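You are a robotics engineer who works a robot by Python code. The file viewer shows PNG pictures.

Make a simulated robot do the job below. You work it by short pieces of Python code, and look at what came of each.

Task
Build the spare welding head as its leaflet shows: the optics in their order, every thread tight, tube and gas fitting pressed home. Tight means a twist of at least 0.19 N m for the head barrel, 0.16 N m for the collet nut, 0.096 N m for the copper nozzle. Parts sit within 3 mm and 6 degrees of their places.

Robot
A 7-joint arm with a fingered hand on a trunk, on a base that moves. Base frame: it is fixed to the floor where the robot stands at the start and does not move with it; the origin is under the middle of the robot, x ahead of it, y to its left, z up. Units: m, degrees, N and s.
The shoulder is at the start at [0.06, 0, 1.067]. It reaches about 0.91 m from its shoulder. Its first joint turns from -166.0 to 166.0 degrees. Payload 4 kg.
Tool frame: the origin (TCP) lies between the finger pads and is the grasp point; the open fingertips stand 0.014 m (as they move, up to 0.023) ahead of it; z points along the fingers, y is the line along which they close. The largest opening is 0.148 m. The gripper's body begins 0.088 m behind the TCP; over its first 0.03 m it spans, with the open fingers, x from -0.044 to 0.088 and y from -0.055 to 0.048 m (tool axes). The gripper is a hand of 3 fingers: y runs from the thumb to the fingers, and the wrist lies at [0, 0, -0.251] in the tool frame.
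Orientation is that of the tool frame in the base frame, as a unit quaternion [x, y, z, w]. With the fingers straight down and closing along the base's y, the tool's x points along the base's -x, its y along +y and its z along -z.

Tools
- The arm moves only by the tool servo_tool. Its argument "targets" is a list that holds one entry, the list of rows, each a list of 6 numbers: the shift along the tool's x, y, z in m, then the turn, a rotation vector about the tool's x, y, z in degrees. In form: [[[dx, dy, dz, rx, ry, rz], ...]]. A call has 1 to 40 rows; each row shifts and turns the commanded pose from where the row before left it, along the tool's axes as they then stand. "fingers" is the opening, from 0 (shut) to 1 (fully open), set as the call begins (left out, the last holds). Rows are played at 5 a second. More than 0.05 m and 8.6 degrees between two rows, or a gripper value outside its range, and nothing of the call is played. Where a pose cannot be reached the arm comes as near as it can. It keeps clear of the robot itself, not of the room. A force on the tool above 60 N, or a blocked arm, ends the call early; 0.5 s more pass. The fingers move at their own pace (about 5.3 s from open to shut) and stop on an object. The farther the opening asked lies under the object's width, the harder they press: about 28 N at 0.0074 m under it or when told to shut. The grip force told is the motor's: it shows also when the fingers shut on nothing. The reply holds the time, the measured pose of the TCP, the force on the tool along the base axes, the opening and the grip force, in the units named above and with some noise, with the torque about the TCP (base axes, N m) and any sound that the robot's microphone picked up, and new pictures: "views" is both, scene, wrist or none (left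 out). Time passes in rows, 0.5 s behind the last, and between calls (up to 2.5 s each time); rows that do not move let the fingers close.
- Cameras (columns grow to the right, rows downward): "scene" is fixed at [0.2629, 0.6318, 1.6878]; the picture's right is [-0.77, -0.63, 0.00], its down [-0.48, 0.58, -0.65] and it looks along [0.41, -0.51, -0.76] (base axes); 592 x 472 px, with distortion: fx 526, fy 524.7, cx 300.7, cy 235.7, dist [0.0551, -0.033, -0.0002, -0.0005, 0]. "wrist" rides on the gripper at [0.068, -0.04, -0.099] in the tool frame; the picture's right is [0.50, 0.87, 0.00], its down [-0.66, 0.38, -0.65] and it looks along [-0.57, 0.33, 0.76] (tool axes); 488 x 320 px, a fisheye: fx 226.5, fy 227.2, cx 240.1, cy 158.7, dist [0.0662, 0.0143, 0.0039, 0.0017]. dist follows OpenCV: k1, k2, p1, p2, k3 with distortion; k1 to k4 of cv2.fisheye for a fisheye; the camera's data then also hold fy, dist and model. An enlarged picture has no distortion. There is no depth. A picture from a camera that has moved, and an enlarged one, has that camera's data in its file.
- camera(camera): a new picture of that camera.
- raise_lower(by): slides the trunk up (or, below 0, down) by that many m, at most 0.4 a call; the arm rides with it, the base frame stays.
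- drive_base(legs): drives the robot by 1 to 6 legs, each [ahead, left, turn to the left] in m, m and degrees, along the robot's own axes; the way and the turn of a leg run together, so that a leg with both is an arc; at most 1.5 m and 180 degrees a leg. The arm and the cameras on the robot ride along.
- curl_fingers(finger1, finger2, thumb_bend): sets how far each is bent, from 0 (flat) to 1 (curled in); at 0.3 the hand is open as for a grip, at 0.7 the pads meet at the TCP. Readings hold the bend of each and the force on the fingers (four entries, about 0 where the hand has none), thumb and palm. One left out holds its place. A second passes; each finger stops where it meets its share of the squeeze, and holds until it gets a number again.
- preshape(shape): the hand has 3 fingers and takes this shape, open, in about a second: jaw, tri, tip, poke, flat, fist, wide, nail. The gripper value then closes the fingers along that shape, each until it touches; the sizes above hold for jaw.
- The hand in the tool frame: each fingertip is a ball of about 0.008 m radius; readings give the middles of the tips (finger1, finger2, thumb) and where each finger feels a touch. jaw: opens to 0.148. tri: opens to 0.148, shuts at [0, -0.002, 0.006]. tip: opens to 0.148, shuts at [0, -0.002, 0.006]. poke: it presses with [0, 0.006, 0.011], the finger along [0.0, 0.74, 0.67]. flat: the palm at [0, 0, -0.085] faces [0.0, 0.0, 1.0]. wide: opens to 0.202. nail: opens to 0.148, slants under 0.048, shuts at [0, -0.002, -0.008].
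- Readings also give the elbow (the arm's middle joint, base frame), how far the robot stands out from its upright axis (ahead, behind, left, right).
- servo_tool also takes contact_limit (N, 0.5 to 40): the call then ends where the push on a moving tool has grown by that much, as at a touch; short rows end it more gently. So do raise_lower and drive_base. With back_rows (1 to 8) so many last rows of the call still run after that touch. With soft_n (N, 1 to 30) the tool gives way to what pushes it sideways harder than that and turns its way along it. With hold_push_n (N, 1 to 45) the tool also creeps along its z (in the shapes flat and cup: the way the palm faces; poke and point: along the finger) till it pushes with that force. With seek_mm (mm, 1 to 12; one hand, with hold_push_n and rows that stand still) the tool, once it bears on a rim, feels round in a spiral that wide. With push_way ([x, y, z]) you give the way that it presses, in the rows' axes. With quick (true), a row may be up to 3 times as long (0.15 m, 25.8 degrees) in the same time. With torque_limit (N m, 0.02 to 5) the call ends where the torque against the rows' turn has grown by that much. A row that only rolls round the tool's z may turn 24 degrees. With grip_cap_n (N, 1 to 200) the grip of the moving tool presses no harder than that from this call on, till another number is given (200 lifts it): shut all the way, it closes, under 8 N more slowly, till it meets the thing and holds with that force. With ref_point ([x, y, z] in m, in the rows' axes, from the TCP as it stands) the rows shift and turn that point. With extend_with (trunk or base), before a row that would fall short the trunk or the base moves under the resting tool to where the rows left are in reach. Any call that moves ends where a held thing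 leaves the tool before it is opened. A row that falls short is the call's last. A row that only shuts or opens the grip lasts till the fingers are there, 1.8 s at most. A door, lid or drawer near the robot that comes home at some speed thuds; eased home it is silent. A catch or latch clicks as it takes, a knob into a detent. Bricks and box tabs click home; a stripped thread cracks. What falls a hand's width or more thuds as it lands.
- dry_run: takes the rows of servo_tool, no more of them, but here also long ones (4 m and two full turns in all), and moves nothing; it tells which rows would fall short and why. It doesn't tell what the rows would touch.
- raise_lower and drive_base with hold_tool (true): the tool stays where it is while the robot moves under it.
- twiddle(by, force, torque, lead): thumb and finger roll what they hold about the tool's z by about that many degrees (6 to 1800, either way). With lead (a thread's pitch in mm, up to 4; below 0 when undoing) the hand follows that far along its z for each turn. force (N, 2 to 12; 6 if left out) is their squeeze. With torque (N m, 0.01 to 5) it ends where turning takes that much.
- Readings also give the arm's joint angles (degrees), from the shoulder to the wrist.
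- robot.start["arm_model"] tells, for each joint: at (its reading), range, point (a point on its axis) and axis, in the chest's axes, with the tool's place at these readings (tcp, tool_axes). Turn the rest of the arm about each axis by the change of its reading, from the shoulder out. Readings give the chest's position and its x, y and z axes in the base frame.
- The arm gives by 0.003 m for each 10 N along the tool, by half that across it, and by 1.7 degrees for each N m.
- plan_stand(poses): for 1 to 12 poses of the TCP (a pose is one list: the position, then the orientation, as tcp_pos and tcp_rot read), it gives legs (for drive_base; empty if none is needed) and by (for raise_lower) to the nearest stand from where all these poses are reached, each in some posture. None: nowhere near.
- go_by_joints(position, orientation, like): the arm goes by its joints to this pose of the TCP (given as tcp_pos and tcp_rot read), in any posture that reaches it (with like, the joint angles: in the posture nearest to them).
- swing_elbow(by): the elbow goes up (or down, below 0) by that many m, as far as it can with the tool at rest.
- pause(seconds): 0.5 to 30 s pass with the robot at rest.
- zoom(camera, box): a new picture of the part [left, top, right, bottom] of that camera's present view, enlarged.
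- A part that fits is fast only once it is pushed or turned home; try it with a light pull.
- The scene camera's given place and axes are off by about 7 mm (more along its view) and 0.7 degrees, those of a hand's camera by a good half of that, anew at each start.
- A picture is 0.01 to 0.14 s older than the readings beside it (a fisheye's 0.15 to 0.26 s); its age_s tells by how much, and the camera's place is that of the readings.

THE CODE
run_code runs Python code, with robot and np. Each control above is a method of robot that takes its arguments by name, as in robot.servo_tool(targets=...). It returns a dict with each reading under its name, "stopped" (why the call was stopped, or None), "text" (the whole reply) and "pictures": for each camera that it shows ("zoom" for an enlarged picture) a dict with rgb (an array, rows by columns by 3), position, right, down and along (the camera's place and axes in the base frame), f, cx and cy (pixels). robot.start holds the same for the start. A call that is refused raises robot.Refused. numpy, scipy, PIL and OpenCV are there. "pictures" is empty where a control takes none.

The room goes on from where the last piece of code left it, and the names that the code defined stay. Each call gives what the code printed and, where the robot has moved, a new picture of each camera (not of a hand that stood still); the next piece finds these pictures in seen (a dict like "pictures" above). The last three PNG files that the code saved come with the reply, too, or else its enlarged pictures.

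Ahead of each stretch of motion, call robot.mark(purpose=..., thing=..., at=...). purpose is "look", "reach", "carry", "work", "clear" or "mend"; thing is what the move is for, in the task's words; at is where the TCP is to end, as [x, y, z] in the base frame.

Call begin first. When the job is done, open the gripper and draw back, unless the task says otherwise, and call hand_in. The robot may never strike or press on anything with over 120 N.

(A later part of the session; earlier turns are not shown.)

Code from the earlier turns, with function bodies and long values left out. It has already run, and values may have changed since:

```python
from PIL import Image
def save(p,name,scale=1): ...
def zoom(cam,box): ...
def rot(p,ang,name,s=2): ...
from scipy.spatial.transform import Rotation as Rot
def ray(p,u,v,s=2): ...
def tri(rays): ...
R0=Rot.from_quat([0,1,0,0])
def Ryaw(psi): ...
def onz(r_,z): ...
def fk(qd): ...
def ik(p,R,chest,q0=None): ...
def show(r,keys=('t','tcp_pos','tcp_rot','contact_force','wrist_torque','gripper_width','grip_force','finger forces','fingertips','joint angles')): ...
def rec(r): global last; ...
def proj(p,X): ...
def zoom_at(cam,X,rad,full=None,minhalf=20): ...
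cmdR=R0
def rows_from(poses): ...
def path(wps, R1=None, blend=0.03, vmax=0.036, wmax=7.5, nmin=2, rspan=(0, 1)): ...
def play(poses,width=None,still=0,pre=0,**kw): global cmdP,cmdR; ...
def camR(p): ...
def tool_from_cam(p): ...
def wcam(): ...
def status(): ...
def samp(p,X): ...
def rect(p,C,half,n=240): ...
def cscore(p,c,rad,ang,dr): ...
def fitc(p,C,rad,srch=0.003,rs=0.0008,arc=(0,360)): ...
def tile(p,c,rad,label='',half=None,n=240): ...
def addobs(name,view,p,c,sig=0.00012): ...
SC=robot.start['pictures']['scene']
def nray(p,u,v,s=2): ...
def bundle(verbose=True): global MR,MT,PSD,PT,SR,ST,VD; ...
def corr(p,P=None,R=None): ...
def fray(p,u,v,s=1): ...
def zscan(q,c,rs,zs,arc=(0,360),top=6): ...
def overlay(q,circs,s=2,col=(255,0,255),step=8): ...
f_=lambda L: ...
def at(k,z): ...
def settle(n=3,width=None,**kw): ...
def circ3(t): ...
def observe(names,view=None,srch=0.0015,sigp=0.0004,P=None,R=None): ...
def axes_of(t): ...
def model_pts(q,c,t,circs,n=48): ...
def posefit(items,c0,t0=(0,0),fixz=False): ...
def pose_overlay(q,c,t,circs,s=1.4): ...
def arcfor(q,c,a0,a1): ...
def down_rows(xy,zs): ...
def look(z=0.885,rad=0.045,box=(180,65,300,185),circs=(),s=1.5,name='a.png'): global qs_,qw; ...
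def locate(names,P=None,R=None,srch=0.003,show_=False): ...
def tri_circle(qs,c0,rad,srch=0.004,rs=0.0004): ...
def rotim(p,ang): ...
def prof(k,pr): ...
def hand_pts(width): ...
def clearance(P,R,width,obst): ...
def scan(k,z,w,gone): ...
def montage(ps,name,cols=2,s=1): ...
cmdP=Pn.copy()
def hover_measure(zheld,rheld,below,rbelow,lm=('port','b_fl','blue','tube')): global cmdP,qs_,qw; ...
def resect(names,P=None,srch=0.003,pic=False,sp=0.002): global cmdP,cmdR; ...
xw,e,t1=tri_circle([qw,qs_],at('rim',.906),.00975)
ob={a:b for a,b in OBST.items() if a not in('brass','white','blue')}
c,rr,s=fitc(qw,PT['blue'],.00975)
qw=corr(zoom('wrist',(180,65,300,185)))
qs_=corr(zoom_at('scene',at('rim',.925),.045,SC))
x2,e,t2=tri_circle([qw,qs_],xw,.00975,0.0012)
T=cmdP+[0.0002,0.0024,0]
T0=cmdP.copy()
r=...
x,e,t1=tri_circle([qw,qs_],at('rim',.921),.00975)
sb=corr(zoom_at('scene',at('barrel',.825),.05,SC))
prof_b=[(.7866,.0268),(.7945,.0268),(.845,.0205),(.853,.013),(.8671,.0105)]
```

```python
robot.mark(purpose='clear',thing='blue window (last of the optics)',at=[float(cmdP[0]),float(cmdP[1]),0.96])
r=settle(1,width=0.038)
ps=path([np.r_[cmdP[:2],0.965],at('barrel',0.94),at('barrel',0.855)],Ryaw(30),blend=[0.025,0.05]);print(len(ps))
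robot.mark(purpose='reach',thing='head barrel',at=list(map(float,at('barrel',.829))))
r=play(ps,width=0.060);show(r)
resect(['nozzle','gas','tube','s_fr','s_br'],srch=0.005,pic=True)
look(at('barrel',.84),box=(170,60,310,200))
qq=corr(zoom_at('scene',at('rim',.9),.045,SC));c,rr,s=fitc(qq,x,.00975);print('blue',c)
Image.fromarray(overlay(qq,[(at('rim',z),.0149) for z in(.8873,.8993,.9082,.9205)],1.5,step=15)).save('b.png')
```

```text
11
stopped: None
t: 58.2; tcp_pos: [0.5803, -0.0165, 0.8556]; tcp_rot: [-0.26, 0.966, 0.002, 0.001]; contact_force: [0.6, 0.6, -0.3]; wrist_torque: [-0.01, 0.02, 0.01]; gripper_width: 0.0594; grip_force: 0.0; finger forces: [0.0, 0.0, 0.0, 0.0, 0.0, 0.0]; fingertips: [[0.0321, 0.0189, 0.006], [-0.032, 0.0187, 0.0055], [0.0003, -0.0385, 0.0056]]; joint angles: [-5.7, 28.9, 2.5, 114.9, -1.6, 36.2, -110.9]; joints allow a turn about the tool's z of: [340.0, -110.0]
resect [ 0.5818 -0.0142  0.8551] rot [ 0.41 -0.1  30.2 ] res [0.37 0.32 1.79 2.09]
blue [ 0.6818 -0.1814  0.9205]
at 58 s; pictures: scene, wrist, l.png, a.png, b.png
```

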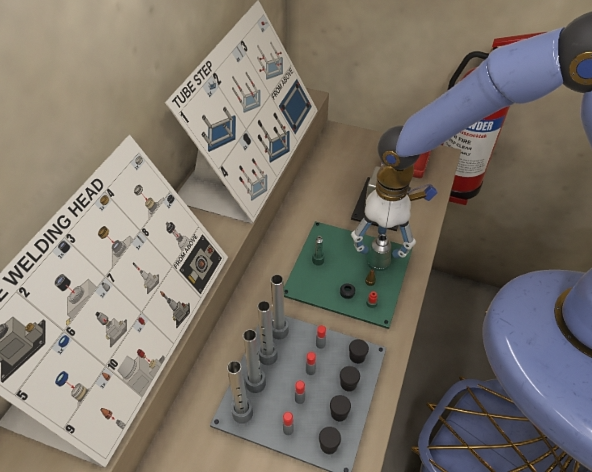

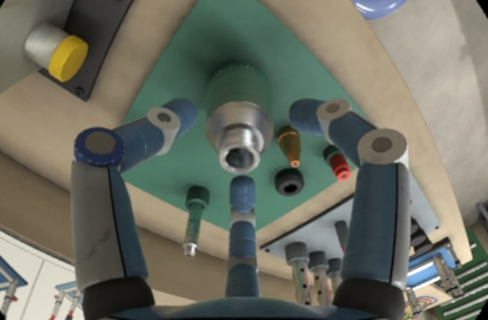

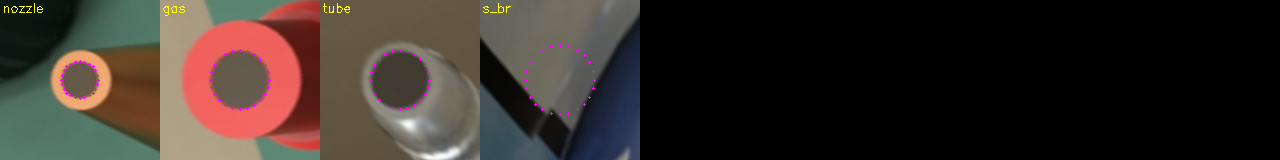

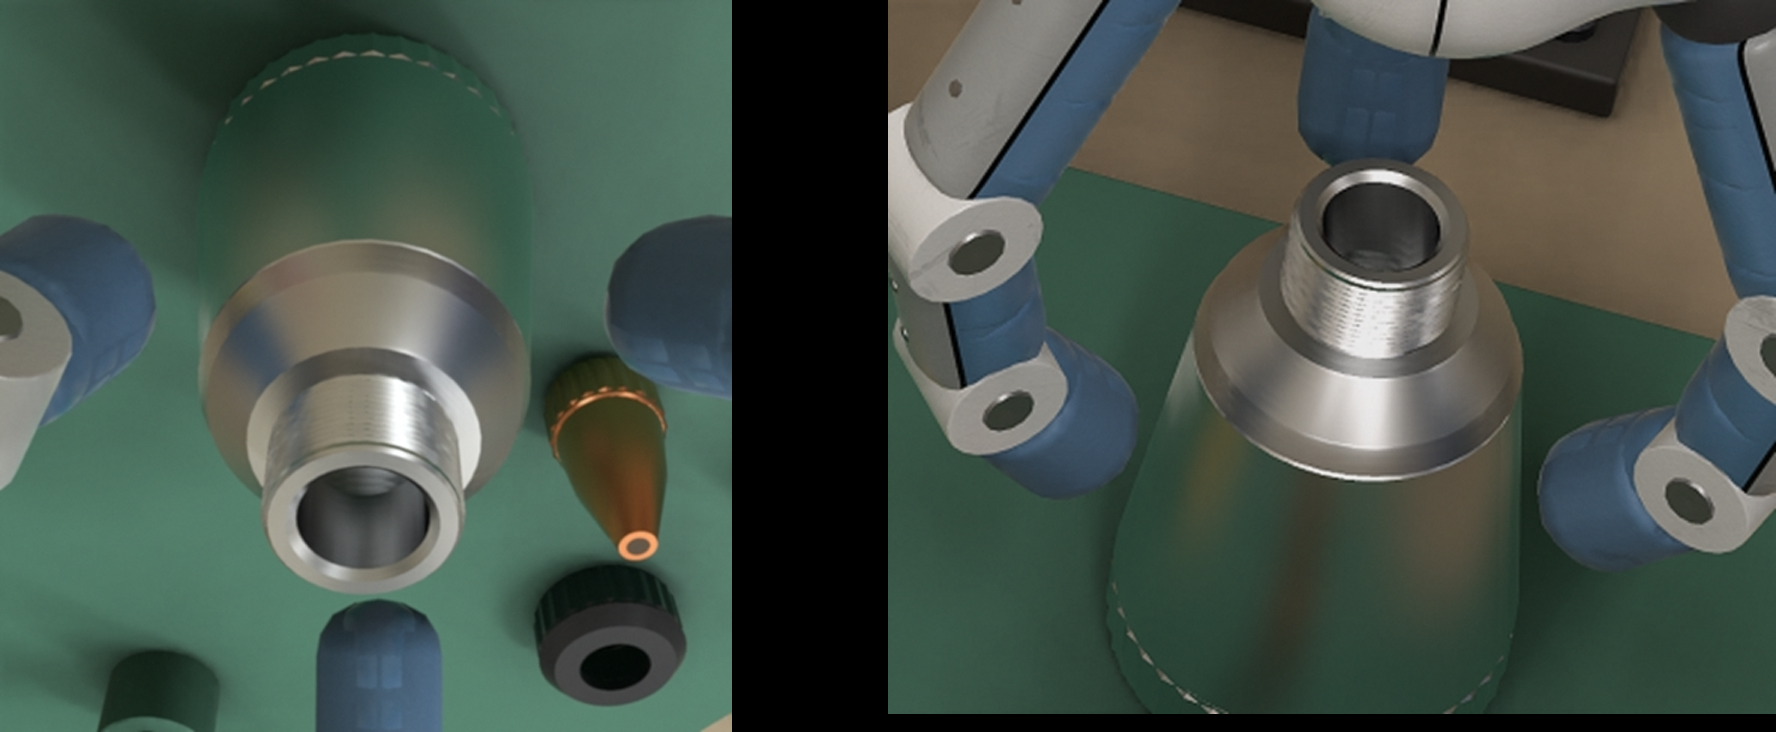

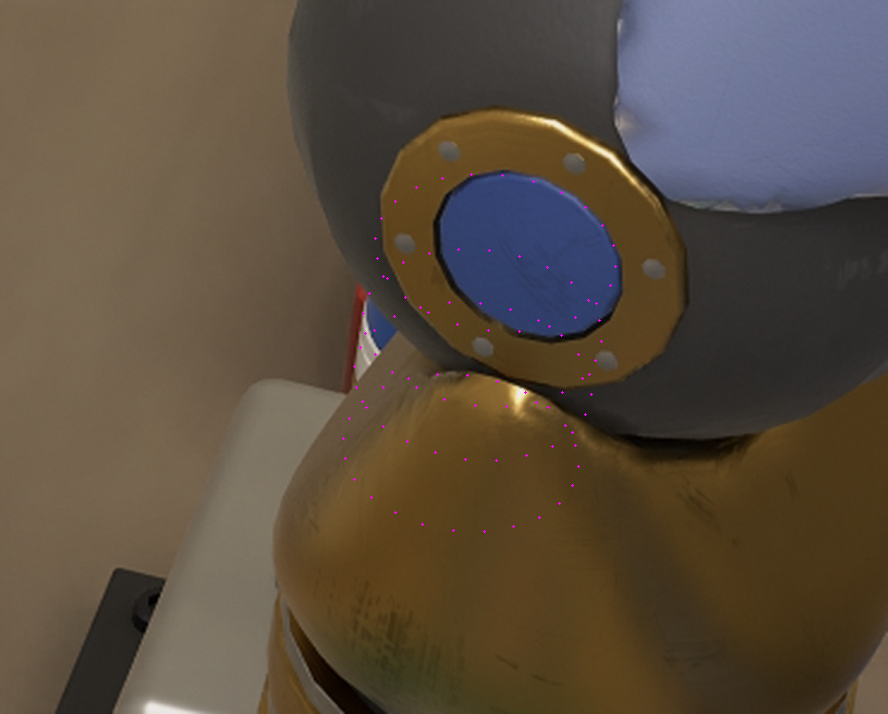

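```python
resect(['nozzle','gas','tube','nut'],srch=0.005)
qw=corr(zoom('wrist',(170,60,310,200)));qw0=qw;qs0=qs_
x,e,t1=tri_circle([qw,qs_],PT['barrel'],.0083,0.002,0.0002);print('barrel top',x,e)
for q in(qw,qs_,sb):
    print(f_(zscan(q,x,np.arange(.006,.022,.0002),np.arange(.84,.871,.0004),top=8)))
    print(f_(zscan(q,x,np.arange(.024,.028,.0002),np.arange(.783,.798,.0004),arc=arcfor(q,x,-80,80),top=3)))
xbar=x
r=play(path([np.r_[x[:2],0.842],np.r_[x[:2],0.829]],Ryaw(30),blend=0.008,vmax=0.012),width=0.053)
r=settle(1,width=0.0,grip_cap_n=14);show(r)
resect(['nozzle','gas','tube','nut'],srch=0.005,pic=True);look(at('barrel',.83),0.055,box=(160,70,320,250))
```

```text
resect [ 0.5814 -0.0164  0.857 ] rot [ 0.26 -0.12 30.11] res [0.08 0.07 0.08 0.05]
barrel top [ 0.5817 -0.0189  0.8674] [0.8, 0.8]
[(7.6, 0.8672, 6.5), (8.8, 0.8652, 5.0), (10.8, 0.868, 4.9), (13.2, 0.8536, 4.8), (9.2, 0.8692, 4.5), (9.8, 0.866, 4.5), (7.2, 0.8624, 4.4), (6.0, 0.8476, 4.3)]
[(25.4, 0.7954, 3.4), (25.8, 0.7966, 3.3), (24.8, 0.7934, 3.3)]
[(7.4, 0.8676, 6.6), (8.6, 0.866, 6.4), (9.6, 0.8672, 6.1), (8.2, 0.8688, 5.4), (6.4, 0.85, 5.4), (10.2, 0.8688, 5.1), (6.8, 0.8704, 5.0), (7.8, 0.8644, 4.9)]
[(26.0, 0.797, 3.5), (25.2, 0.7966, 3.4), (25.8, 0.7886, 2.5)]
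[(7.4, 0.8676, 6.9), (8.6, 0.866, 6.3), (9.6, 0.8672, 5.8), (10.6, 0.8684, 5.8), (8.2, 0.8688, 5.6), (6.0, 0.8496, 5.0), (20.8, 0.8436, 5.0), (7.0, 0.8704, 4.9)]
[(26.2, 0.7974, 5.6), (25.6, 0.7882, 3.8), (27.6, 0.791, 3.1)]
stopped: None
t: 61.1; tcp_pos: [0.582, -0.0206, 0.8279]; tcp_rot: [-0.26, 0.966, 0.001, -0.003]; contact_force: [0.7, -0.1, 0.3]; mean force: [0.18, 0.21, 0.06]; wrist_torque: [-0.02, 0.02, -0.02]; gripper_width: 0.0417; grip_force: 14.3; finger forces: [11.7, 11.8, 0.0, 0.0, 11.4, 0.0]; fingertips: [[0.0235, 0.0136, 0.0051], [-0.024, 0.0138, 0.005], [0.0, -0.0271, 0.005]]; touch: [[0.0199, 0.011, 0.0057], [-0.0204, 0.012, 0.0055], [-0.0002, -0.0211, 0.0052]]; joint angles: [-5.6, 32.7, 2.3, 114.9, -2.3, 32.7, -110.7]; joints allow a turn about the tool's z of: [340.0, -110.0]
resect [ 0.5821 -0.0208  0.8278] rot [ 0.11  0.26 30.13] res [0.23 0.85 0.11 0.13]
at 61 s; pictures: scene, wrist, l.png, a.png
```

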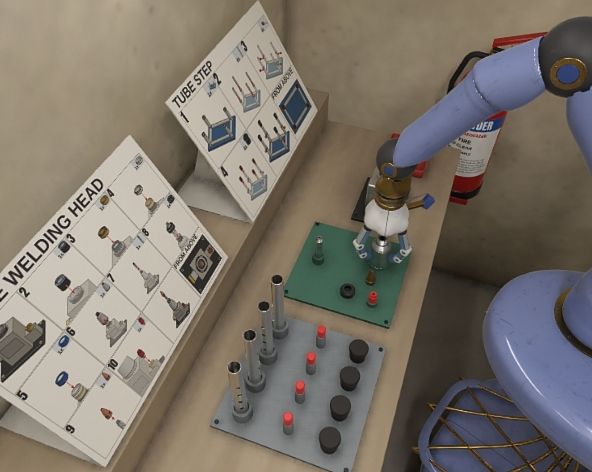

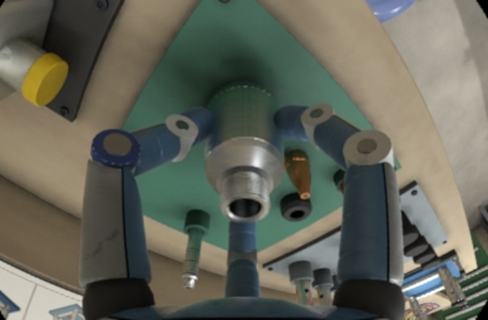

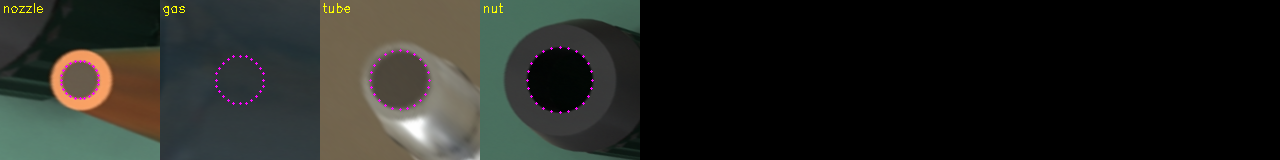

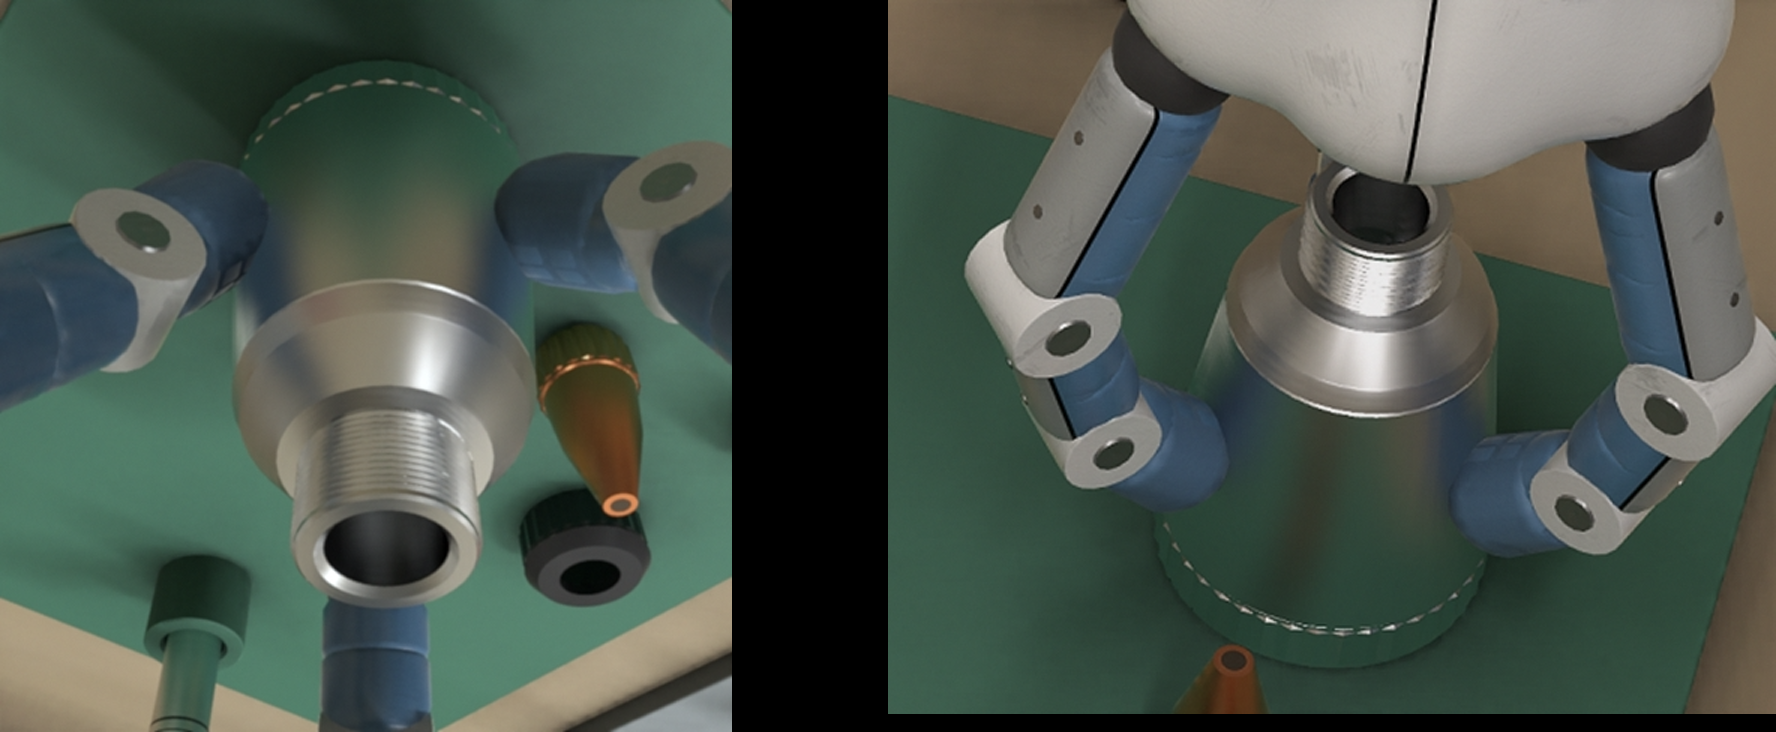

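```python
resect(['nozzle','tube','nut'],cmdP)
qw=corr(zoom('wrist',(160,70,320,250)))
x,e,t1=tri_circle([qw,qs_],xbar,.0074,0.003,0.0002);print('barrel top',x,e,(x-cmdP)*1000);offb=x-cmdP
AX=np.array([0.6806,-0.1780])
H=np.r_[AX-offb[:2],0.975]
robot.mark(purpose='carry',thing='head barrel',at=[float(H[0]),float(H[1]),0.914])
ps=path([np.r_[cmdP[:2],0.975],np.r_[H[:2],1.003],H],Ryaw(36),blend=[0.08,0.025],rspan=(0.2,0.9),vmax=0.032);print(len(ps))
r=play(ps,still=2);show(r)
resect(['port','b_fl','tube'],srch=0.005,pic=True);look(.955,0.08,box=(160,55,320,235))
```

```text
resect [ 0.5822 -0.0205  0.8278] rot [ 0.13  0.3  30.1 ] res [0.04 0.08 0.07]
barrel top [ 0.5822 -0.0192  0.867 ] [0.2, 0.2] [ 0.0299  1.3465 39.2411]
13
stopped: None
t: 64.3; tcp_pos: [0.6784, -0.1788, 0.9746]; tcp_rot: [-0.309, 0.951, -0.003, 0.0]; contact_force: [0.0, 0.0, -1.2]; mean force: [-0.14, -0.31, -1.96]; wrist_torque: [-0.01, 0.01, 0.02]; gripper_width: 0.0415; grip_force: 14.6; finger forces: [10.8, 11.8, 0.1, 0.1, 11.7, 0.0]; fingertips: [[0.0235, 0.0136, 0.0051], [-0.0231, 0.0141, 0.0054], [0.0, -0.0271, 0.005]]; touch: [[0.0198, 0.011, 0.0053], [-0.0208, 0.011, 0.0069], [-0.0002, -0.0212, 0.0059]]; joint angles: [11.1, 32.4, -0.4, 83.2, -0.1, 64.2, -137.4]; joints allow a turn about the tool's z of: [350.0, -70.0]
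resect [ 0.6799 -0.1793  0.9753] rot [-0.37 -0.02 36.01] res [0.05 0.07 0.05]
at 64 s; pictures: scene, wrist, l.png, a.png
```

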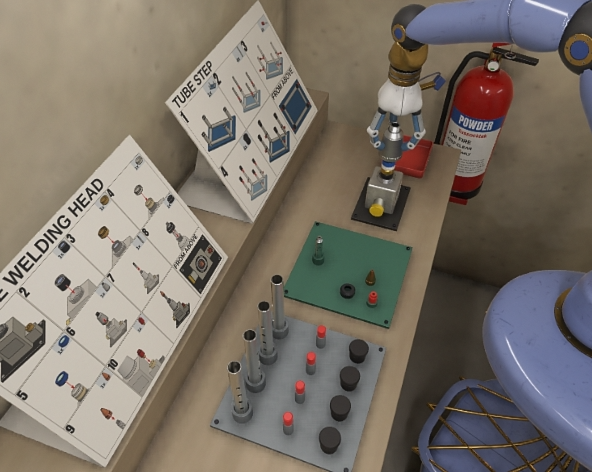

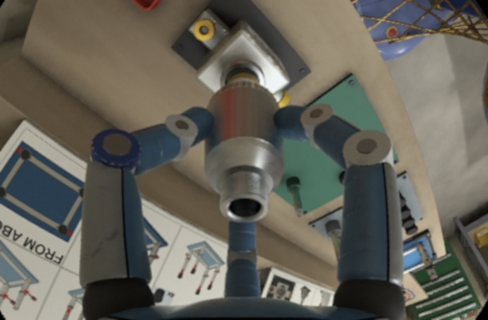

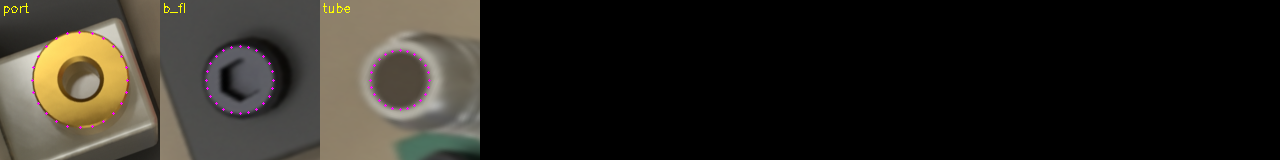

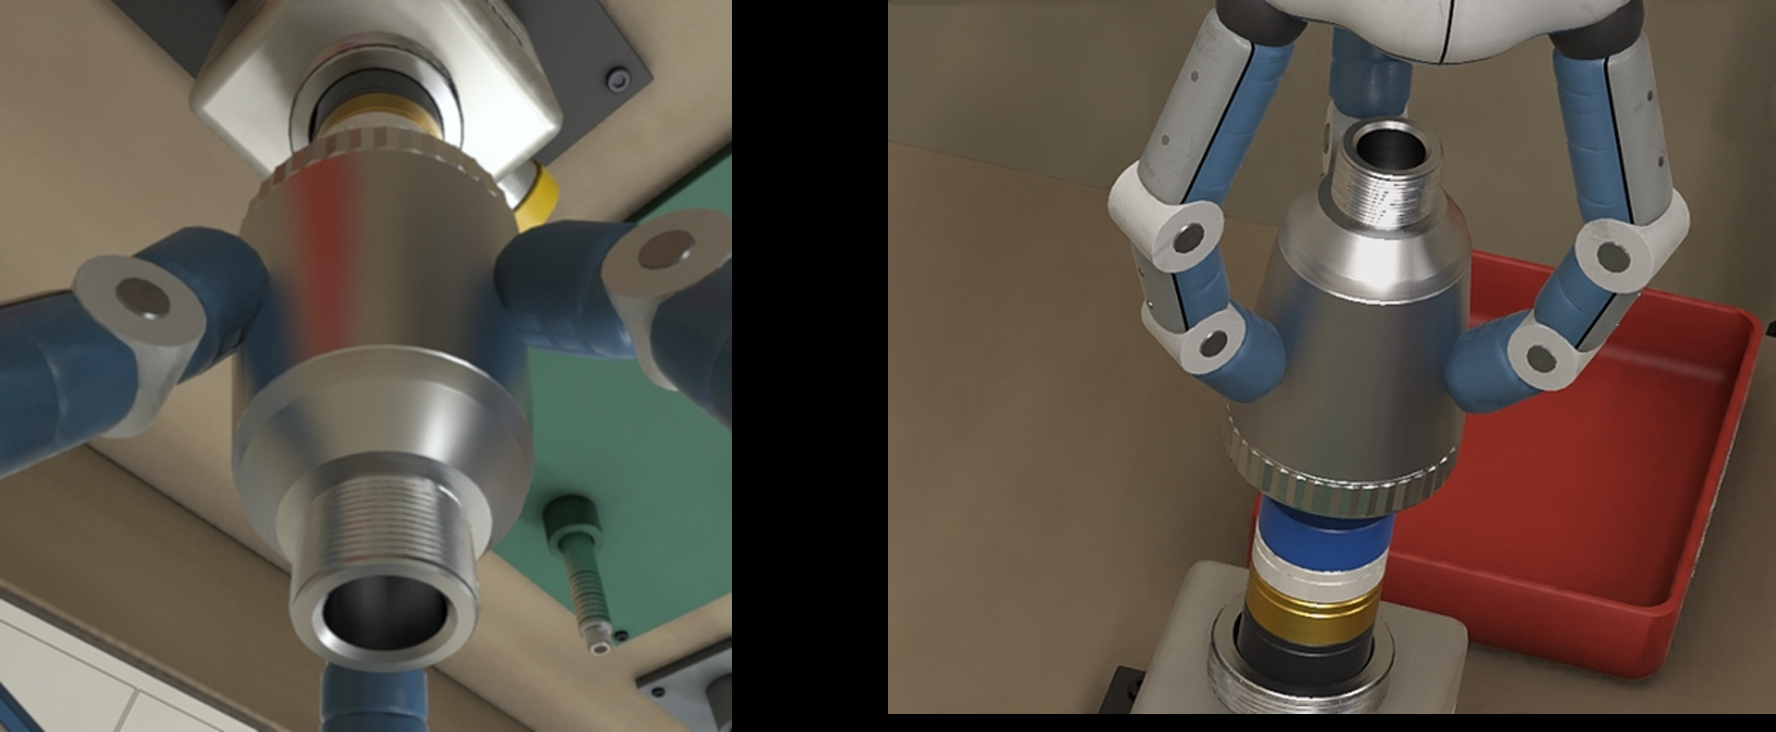

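```python
x,e,t1=tri_circle([qw,qs_],cmdP+offb,.0074,0.003,0.0002);print('barrel top',x,e,(x-cmdP)*1000)
def tri_arc(qs,c0,rad,a=(-60,60),srch=0.003):
    cs=[];tl=[]
    for q in qs:
        c,rr,s=fitc(q,c0,rad,srch,0,arc=arcfor(q,c0,*a));d=c-q['position'];cs.append((q['position'],d/np.linalg.norm(d)));tl.append(tile(q,c,rr,'',n=300))
    x,e=tri(cs);return x,e,tl
xb0,e,t0=tri_arc([qw0,sb],np.r_[xbar[:2],.7875],.0257,(-65,65),0.002);print('bottom on tray',xb0,e)
xb1,e,t2=tri_arc([qw,qs_],x-[0,0,.0795],.0257,(-65,65),0.002);print('bottom',xb1,e)
Rg=Rot.from_rotvec(np.radians([0.13,0.3,30.1]))*R0;ax=cmdR.apply(Rg.inv().apply([0,0,1]));print(ax,x-ax*.0795)
montage(t1+t0+t2,'a.png',6)
```

```text
barrel top [ 0.6797 -0.1777  1.0143] [0.1, 0.1] [-0.1213  1.6415 39.008 ]
bottom on tray [ 0.5822 -0.0179  0.7898] [0.8, 0.8]
bottom [ 0.6801 -0.178   0.9348] [0.2, 0.2]
[-0.0079  0.0062  0.9999] [ 0.6804 -0.1781  0.9348]
at 64 s; pictures: a.png
```

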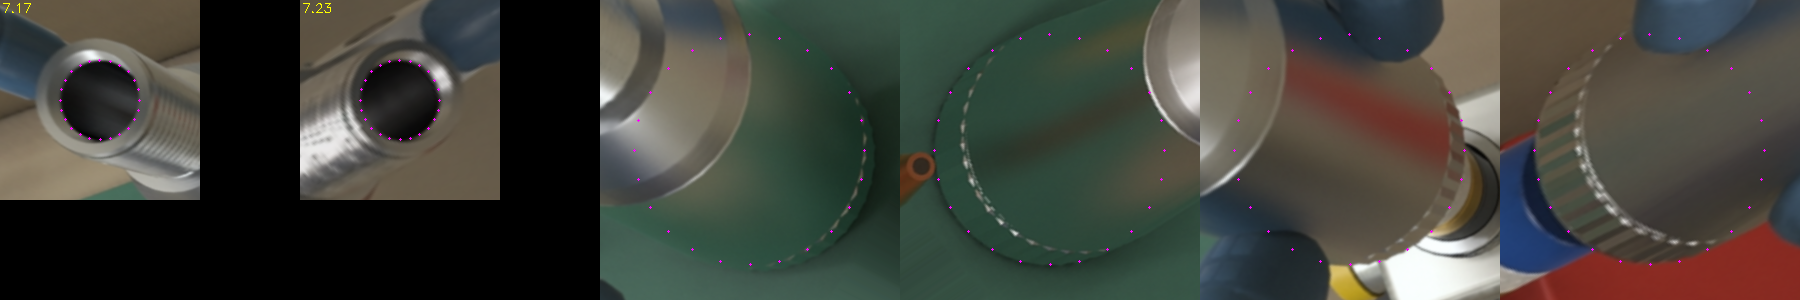

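```python
def upright(ax): 
    ax=np.array(ax)/np.linalg.norm(ax);v=np.cross(ax,[0,0,1]);return Rot.from_rotvec(v/np.linalg.norm(v)*np.arcsin(np.linalg.norm(v)))
Rn=upright([-0.0065,0.005,1])*cmdR;T=cmdP+[0.0005,-0.0002,0]
r=play([(np.r_[T[:2],z],Rn) for z in(.970,.963,.955,.947,.939,.931,.925,.922)],contact_limit=3);show(r)
resect(['port','b_fl','tube'],srch=0.005);look(.915,0.07,box=(160,55,320,235),name='b.png')
x,e,t1=tri_circle([qw,qs_],cmdP+offb,.0073,0.003,0.0002);print('barrel top',x,e,(x-cmdP)*1000)
xb1,e,t2=tri_arc([qw,qs_],x-[0,0,.0795],.0257,(-65,65),0.0015);print('bottom',xb1,e)
if r['stopped'] is None:
    d=AX-(x[:2]+xb1[:2])/2;print(d);T=cmdP+np.r_[d,0]
    r=play(down_rows(T,cmdP[2]-np.arange(1,9)*0.002),contact_limit=4);show(r)
    resect(['port','b_fl','tube'],srch=0.005);look(.91,0.07,box=(160,55,320,235))
    x,e,t1=tri_circle([qw,qs_],cmdP+offb,.0073,0.003,0.0002);print('barrel top',x,e,(x-cmdP)*1000)
    xb1,e,t2=tri_arc([qw,qs_],x-[0,0,.0795],.0257,(-65,65),0.0015);print('bottom',xb1,e)
```

```text
stopped: None
t: 66.8; tcp_pos: [0.6789, -0.1791, 0.9232]; tcp_rot: [-0.309, 0.951, 0.0, -0.001]; contact_force: [0.0, 0.7, -2.6]; wrist_torque: [-0.01, -0.02, 0.02]; gripper_width: 0.0422; grip_force: 13.3; finger forces: [11.2, 12.5, 0.0, 0.1, 12.2, 0.1]; fingertips: [[0.0235, 0.0136, 0.0051], [-0.0251, 0.0133, 0.0051], [0.0, -0.0271, 0.005]]; touch: [[0.0202, 0.0106, 0.0061], [-0.0206, 0.0116, 0.0058], [-0.001, -0.0222, 0.0067]]; joint angles: [11.7, 36.4, 0.1, 86.3, -0.1, 57.5, -137.6]; joints allow a turn about the tool's z of: [350.0, -70.0]
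resect [ 0.6803 -0.1799  0.9242] rot [ 0.04  0.08 35.98] res [0.12 0.18 0.12]
barrel top [ 0.6809 -0.1776  0.9627] [0.4, 0.4] [ 0.6024  2.2061 38.4563]
bottom [ 0.681  -0.1776  0.8819] [0.6, 0.6]
[-0.0003 -0.0004]
stopped: stopped in row 8: the force on the tool changed by as much as was asked; the commanded pose now lies on the row's line, as far along as the tool got
t: 68.9; tcp_pos: [0.6791, -0.1791, 0.9106]; tcp_rot: [-0.309, 0.951, 0.0, -0.001]; contact_force: [0.6, 2.1, 0.3]; wrist_torque: [-0.02, -0.03, -0.01]; gripper_width: 0.0421; grip_force: 13.4; finger forces: [10.7, 12.8, 0.0, 0.0, 12.1, 0.0]; fingertips: [[0.0243, 0.0129, 0.0057], [-0.025, 0.0143, 0.0042], [0.0, -0.0271, 0.005]]; touch: [[0.0197, 0.0103, 0.0065], [-0.0196, 0.0112, 0.0067], [-0.0005, -0.0216, 0.0058]]; joint angles: [11.7, 37.3, 0.2, 87.0, -0.2, 55.9, -137.4]; joints allow a turn about the tool's z of: [350.0, -70.0]; stopped in row 8: the force on the tool changed by as much as was asked; the commanded pose now lies on the row's line, as far along as the tool got
resect [ 0.6805 -0.1796  0.9111] rot [ 0.04  0.08 35.98] res [0.09 0.15 0.09]
barrel top [ 0.6807 -0.1783  0.9501] [0.0, 0.0] [ 0.2684  1.2675 39.009 ]
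bottom [ 0.6806 -0.1783  0.871 ] [0.2, 0.2]
at 69 s; pictures: scene, wrist, b.png, a.png
```

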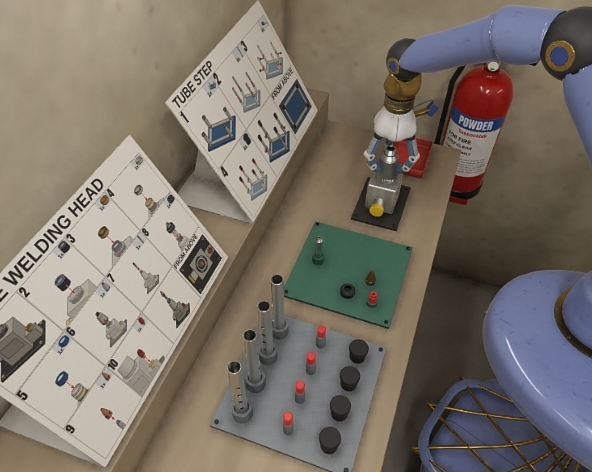

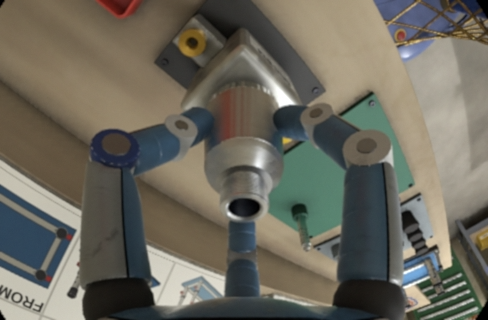

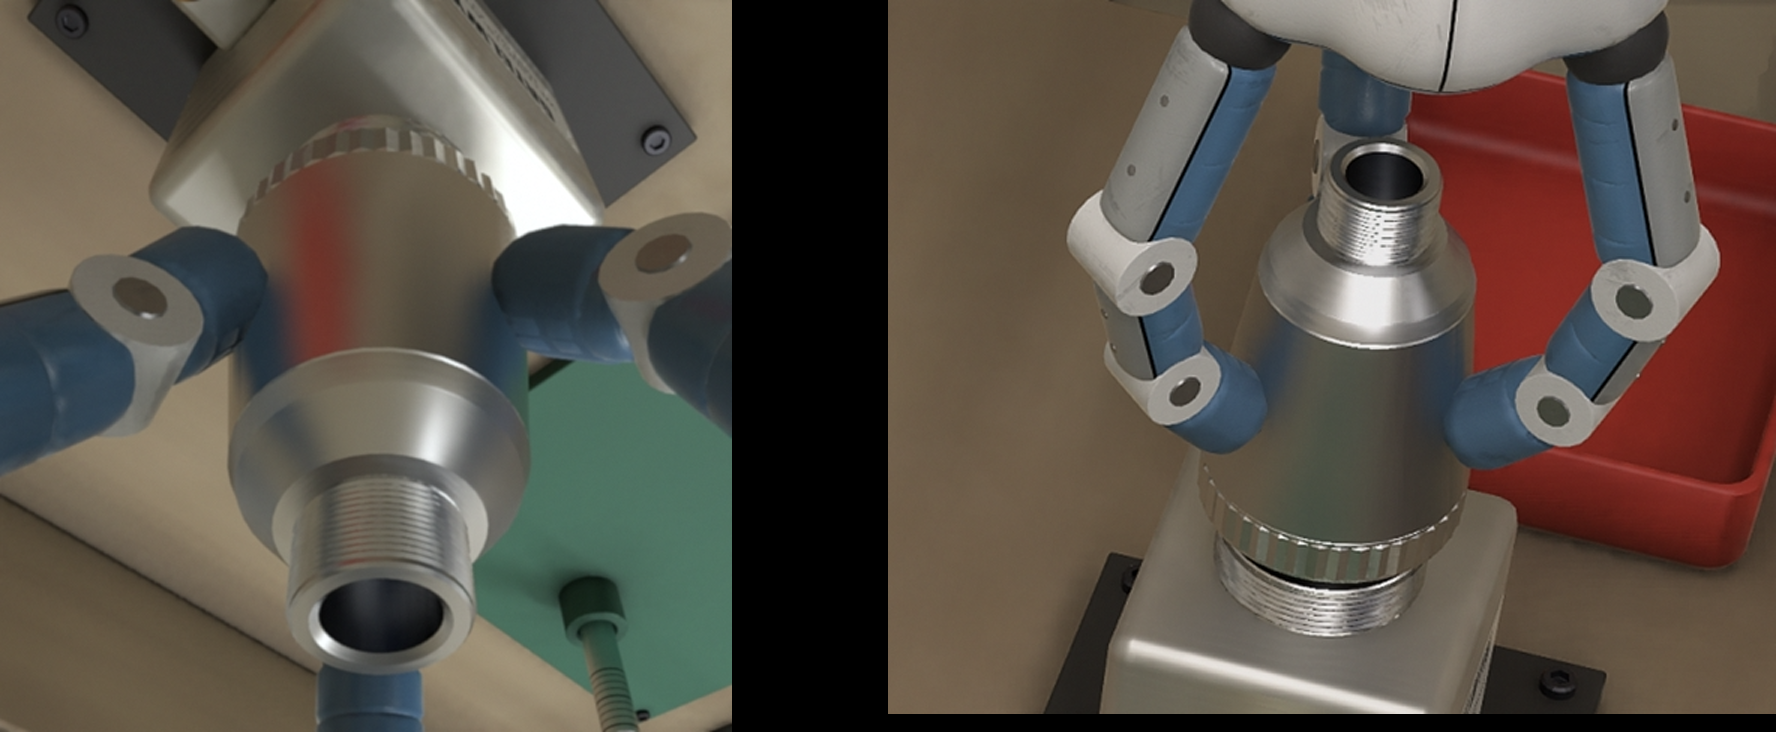

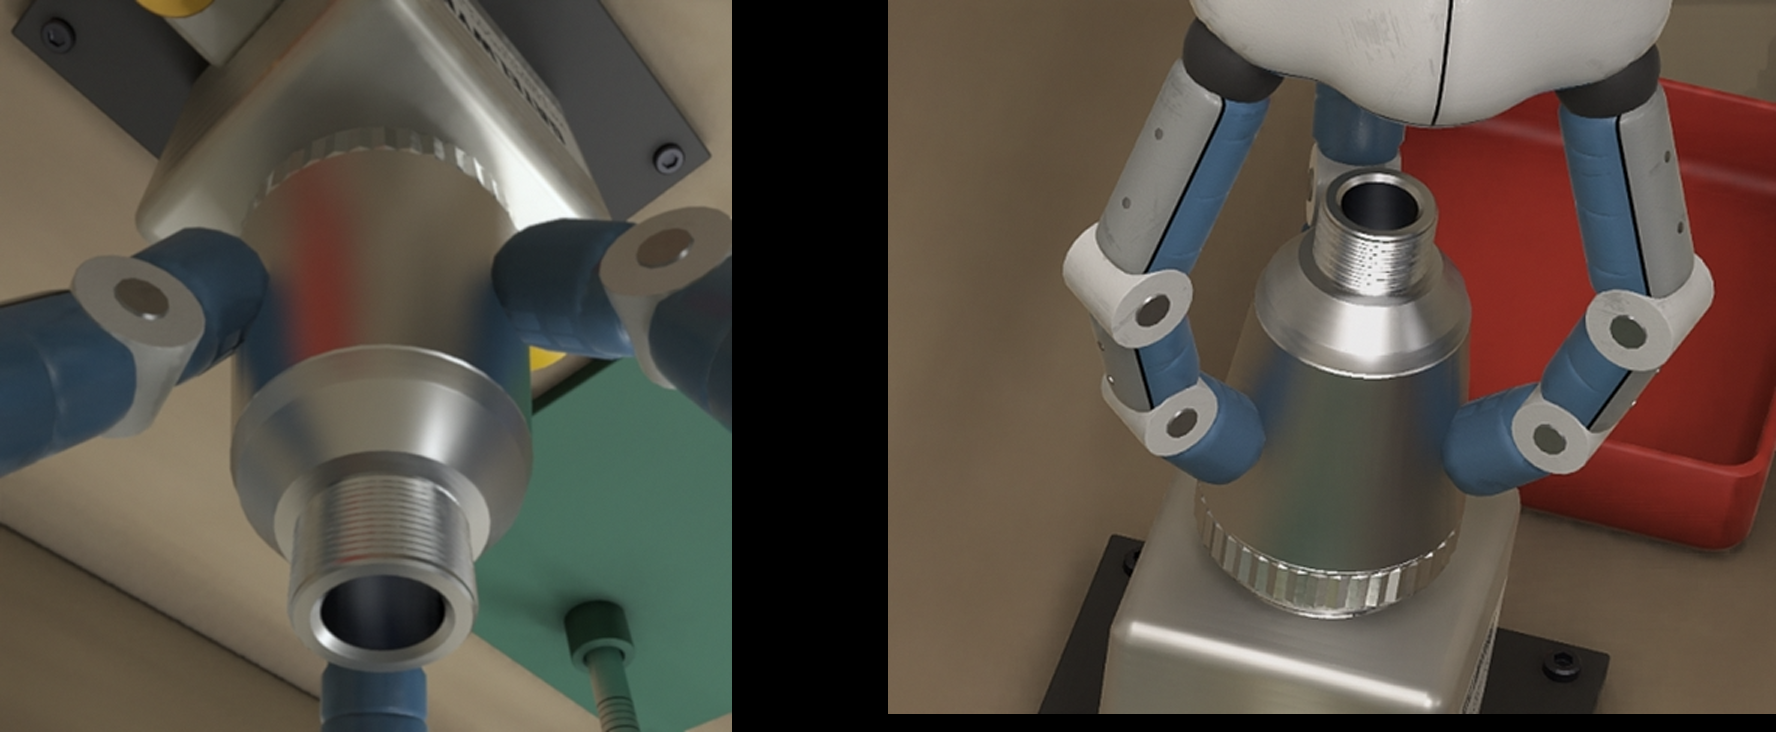

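```python
def turn(deg,step=20,ref=None,width=None,ease=True,**kw):
    global cmdP,cmdR
    n=int(np.ceil(abs(deg)/step))+(1 if ease else 0);w=np.ones(n)
    if ease: w[0]=w[-1]=.5
    a=deg*w/w.sum();dz=kw.pop('dz',0)
    rows=[[0,0,float(dz*x/deg),0,0,float(x)] for x in a]+[[0.]*6]*kw.pop('still',0)
    if ref is not None: kw['ref_point']=[float(v) for v in ref]
    if width is not None: kw['fingers']=float(width/.148)
    r=rec(robot.servo_tool(targets=[rows],**kw));cmdR=Rot.from_quat(r['tcp_rot']);return r
def psi(): return np.degrees((cmdR*R0.inv()).as_rotvec())[2]
def axis_z(q,z0,rad,rng=0.005,arc=(0,360),xy=None):
    xy=AX if xy is None else xy
    c,rr,s=fitc(q,np.r_[xy,z0],rad,rng,0.0002,arc);d=c-q['position'];d/=np.linalg.norm(d)
    x,e=tri([(q['position'],d),(np.r_[xy,0],np.array([0,0,1.]))]);return round(float(x[2]),4),e[0]*2,round(float(s),1)
print(axis_z(qs_,.950,.0073))
robot.mark(purpose='work',thing='head barrel',at=[0.6805,-0.178,0.905])
ref=cmdR.inv().apply([0.0,0.0009,0])
r=turn(320,20,ref=ref,hold_push_n=2,torque_limit=0.15);show(r)
qs_=corr(zoom_at('scene',at('rim',.91),.07,SC));print(psi(),axis_z(qs_,.948,.0073));save(qs_,'a.png',1.5)
```

```text
(0.9504, 0.0, 8.0)
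stopped: None
t: 72.7; tcp_pos: [0.6786, -0.1784, 0.9103]; tcp_rot: [-0.615, 0.789, 0.0, 0.003]; contact_force: [1.1, 0.5, 0.3]; wrist_torque: [-0.03, -0.08, 0.04]; gripper_width: 0.0416; grip_force: 14.0; finger forces: [9.2, 13.0, 0.0, 0.1, 13.1, 0.0]; fingertips: [[0.0243, 0.0129, 0.0057], [-0.0254, 0.0135, 0.0058], [0.0, -0.0271, 0.005]]; touch: [[0.0202, 0.0108, 0.0061], [-0.0202, 0.0108, 0.006], [-0.0001, -0.0214, 0.0064]]; joint angles: [-25.7, 53.7, -61.8, 87.4, 49.7, 69.2, 149.4]; joints allow a turn about the tool's z of: [30.0, -360.0]
75.87028488077348 (0.948, 4.0, 4.5)
at 73 s; pictures: scene, wrist, a.png
```

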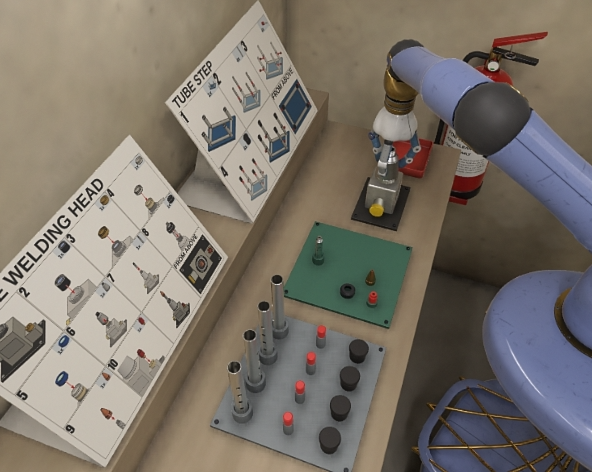

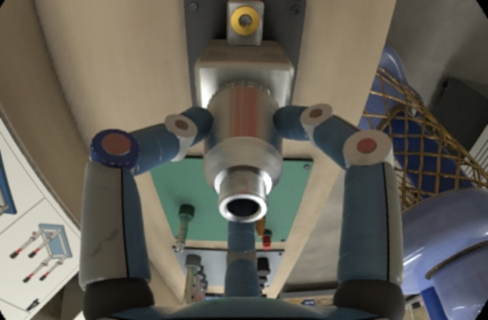

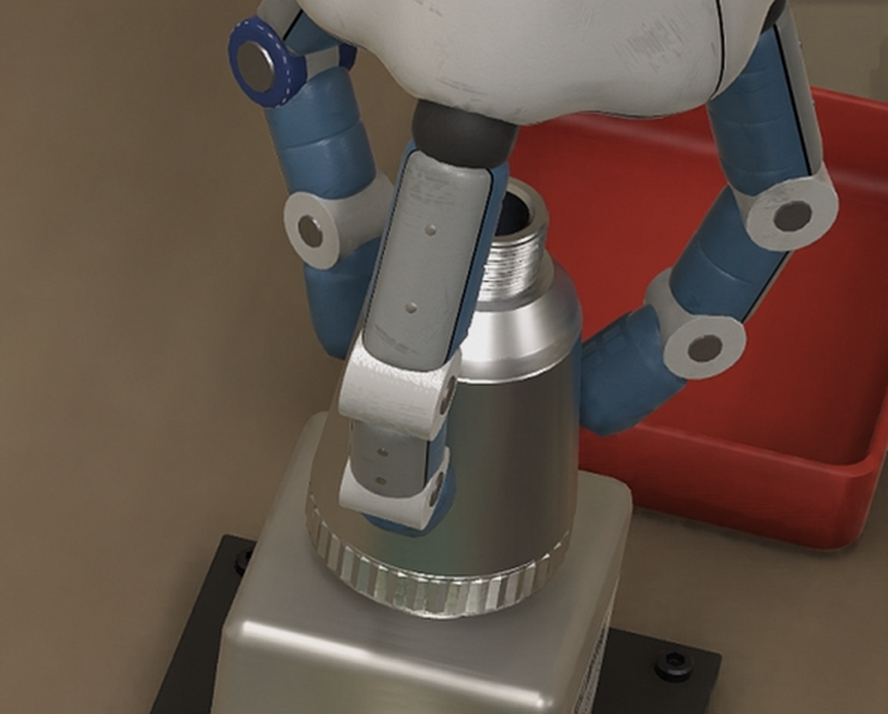

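```python
resect(['port','tube','gas'],srch=0.005)
r=settle(1,width=0.054)
r=turn(-312,24);show(r)
resect(['port','b_fl','tube'],srch=0.005);look(.91,0.07,box=(160,55,320,235))
x,e,t1=tri_circle([qw,qs_],cmdP+offb,.0073,0.003,0.0002);print('barrel top',x,e,(x-cmdP)*1000,axis_z(qs_,.949,.0073))
```

```text
resect [ 0.6818 -0.1732  0.9053] rot [-0.22 -0.45 75.98] res [0.19 3.62 1.69]
stopped: None
t: 77.2; tcp_pos: [0.6801, -0.1792, 0.9092]; tcp_rot: [-0.243, 0.97, 0.002, 0.002]; contact_force: [-0.4, -1.0, -0.6]; wrist_torque: [0.0, 0.01, -0.01]; gripper_width: 0.055; grip_force: 0.1; finger forces: [0.0, 0.0, 0.0, 0.0, 0.0, 0.0]; fingertips: [[0.0297, 0.0184, 0.0058], [-0.0306, 0.0177, 0.0062], [-0.0002, -0.0352, 0.0059]]; joint angles: [16.1, 37.4, 6.4, 87.2, -4.4, 55.5, -126.6]; joints allow a turn about the tool's z of: [340.0, -80.0]
resect [ 0.68   -0.1791  0.9091] rot [ 0.21 -0.24 28.19] res [0.18 0.19 0.09]
barrel top [ 0.6807 -0.1783  0.9487] [0.1, 0.1] [ 0.742   0.8044 39.6148] (0.949, 0.0, 7.9)
at 77 s; pictures: scene, wrist, a.png
```

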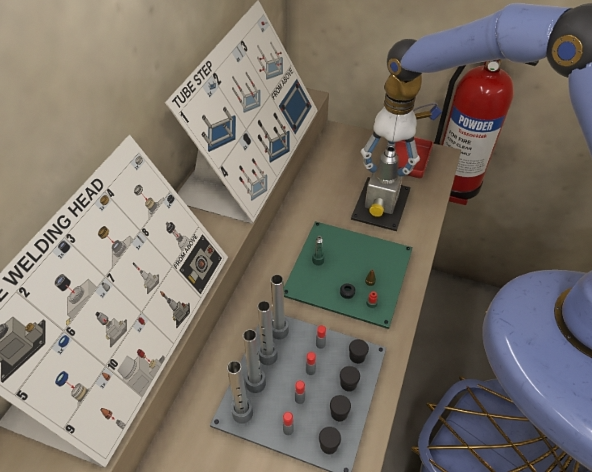

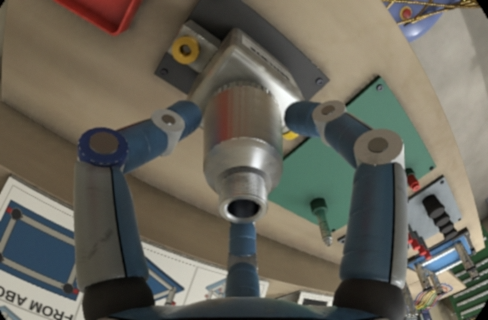

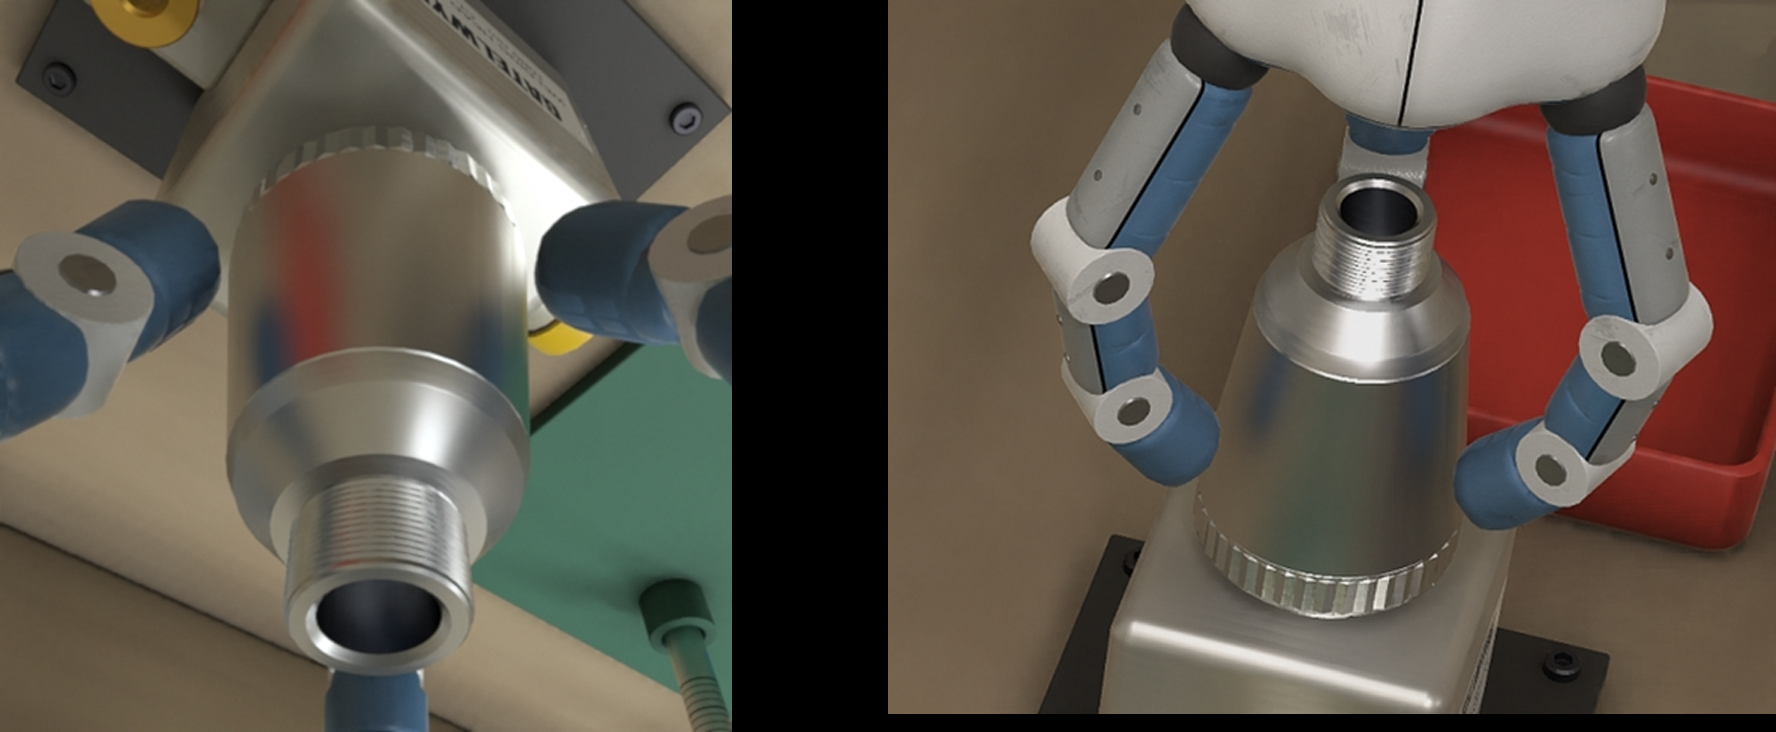

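```python
def brief(r): print({k:r.get(k) for k in('t','stopped','tcp_pos','contact_force','mean force','wrist_torque','gripper_width','finger forces','joint angles') if r.get(k) is not None},[l for l in r['text'].split('\n') if 'sound' in l or 'hear' in l])
for i in range(2):
    r=play([(cmdP+[0.0005,0.0006,0],cmdR)],width=0.0,grip_cap_n=7) if i==0 else settle(1,width=0.0,grip_cap_n=7)
    r=turn(260,20,hold_push_n=1.5,torque_limit=0.13);brief(r)
    if r['stopped']: break
    r=settle(1,width=0.053);r=turn(-260,24);brief(r)
    qs_=corr(zoom_at('scene',at('rim',.91),.07,SC));print(psi(),axis_z(qs_,.947,.0073))
qs_=corr(zoom_at('scene',at('rim',.91),.07,SC));save(qs_,'a.png',1.5)
```

```text
{'t': 81.8, 'tcp_pos': [0.6795, -0.1765, 0.9076], 'contact_force': [-2.8, 2.2, 1.6], 'wrist_torque': [0.0, 0.07, 0.06], 'gripper_width': 0.045, 'finger forces': [5.0, 6.8, 0.0, 0.1, 5.4, 0.0], 'joint angles': [-19.1, 47.0, -48.0, 87.2, 37.8, 63.0, 104.7]} []
{'t': 86.1, 'tcp_pos': [0.6809, -0.1775, 0.9073], 'contact_force': [0.0, 1.0, -0.7], 'wrist_torque': [0.0, 0.0, 0.01], 'gripper_width': 0.0526, 'finger forces': [0.0, 0.0, 0.0, 0.0, 0.1, 0.0], 'joint angles': [18.7, 38.2, 10.5, 87.0, -7.8, 55.7, -124.4]} []
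28.60050683001122 (0.9479, 0.0, 7.8)
{'t': 91.2, 'tcp_pos': [0.6797, -0.177, 0.9044], 'contact_force': [-0.9, -0.7, 2.9], 'wrist_torque': [-0.03, 0.02, 0.05], 'gripper_width': 0.0413, 'finger forces': [6.8, 6.8, 0.0, 0.1, 5.3, 0.1], 'joint angles': [-17.3, 46.1, -44.9, 87.2, 35.6, 61.9, 105.9]} []
{'t': 95.6, 'tcp_pos': [0.6802, -0.1771, 0.9037], 'contact_force': [0.7, 0.4, 0.3], 'wrist_torque': [-0.01, 0.03, 0.03], 'gripper_width': 0.0522, 'finger forces': [0.0, 0.0, 0.0, 0.0, 0.1, 0.0], 'joint angles': [21.5, 38.7, 14.6, 87.2, -11.0, 55.4, -121.8]} []
28.128054521345934 (0.9469, 0.0, 7.9)
at 96 s; pictures: scene, wrist, a.png
```

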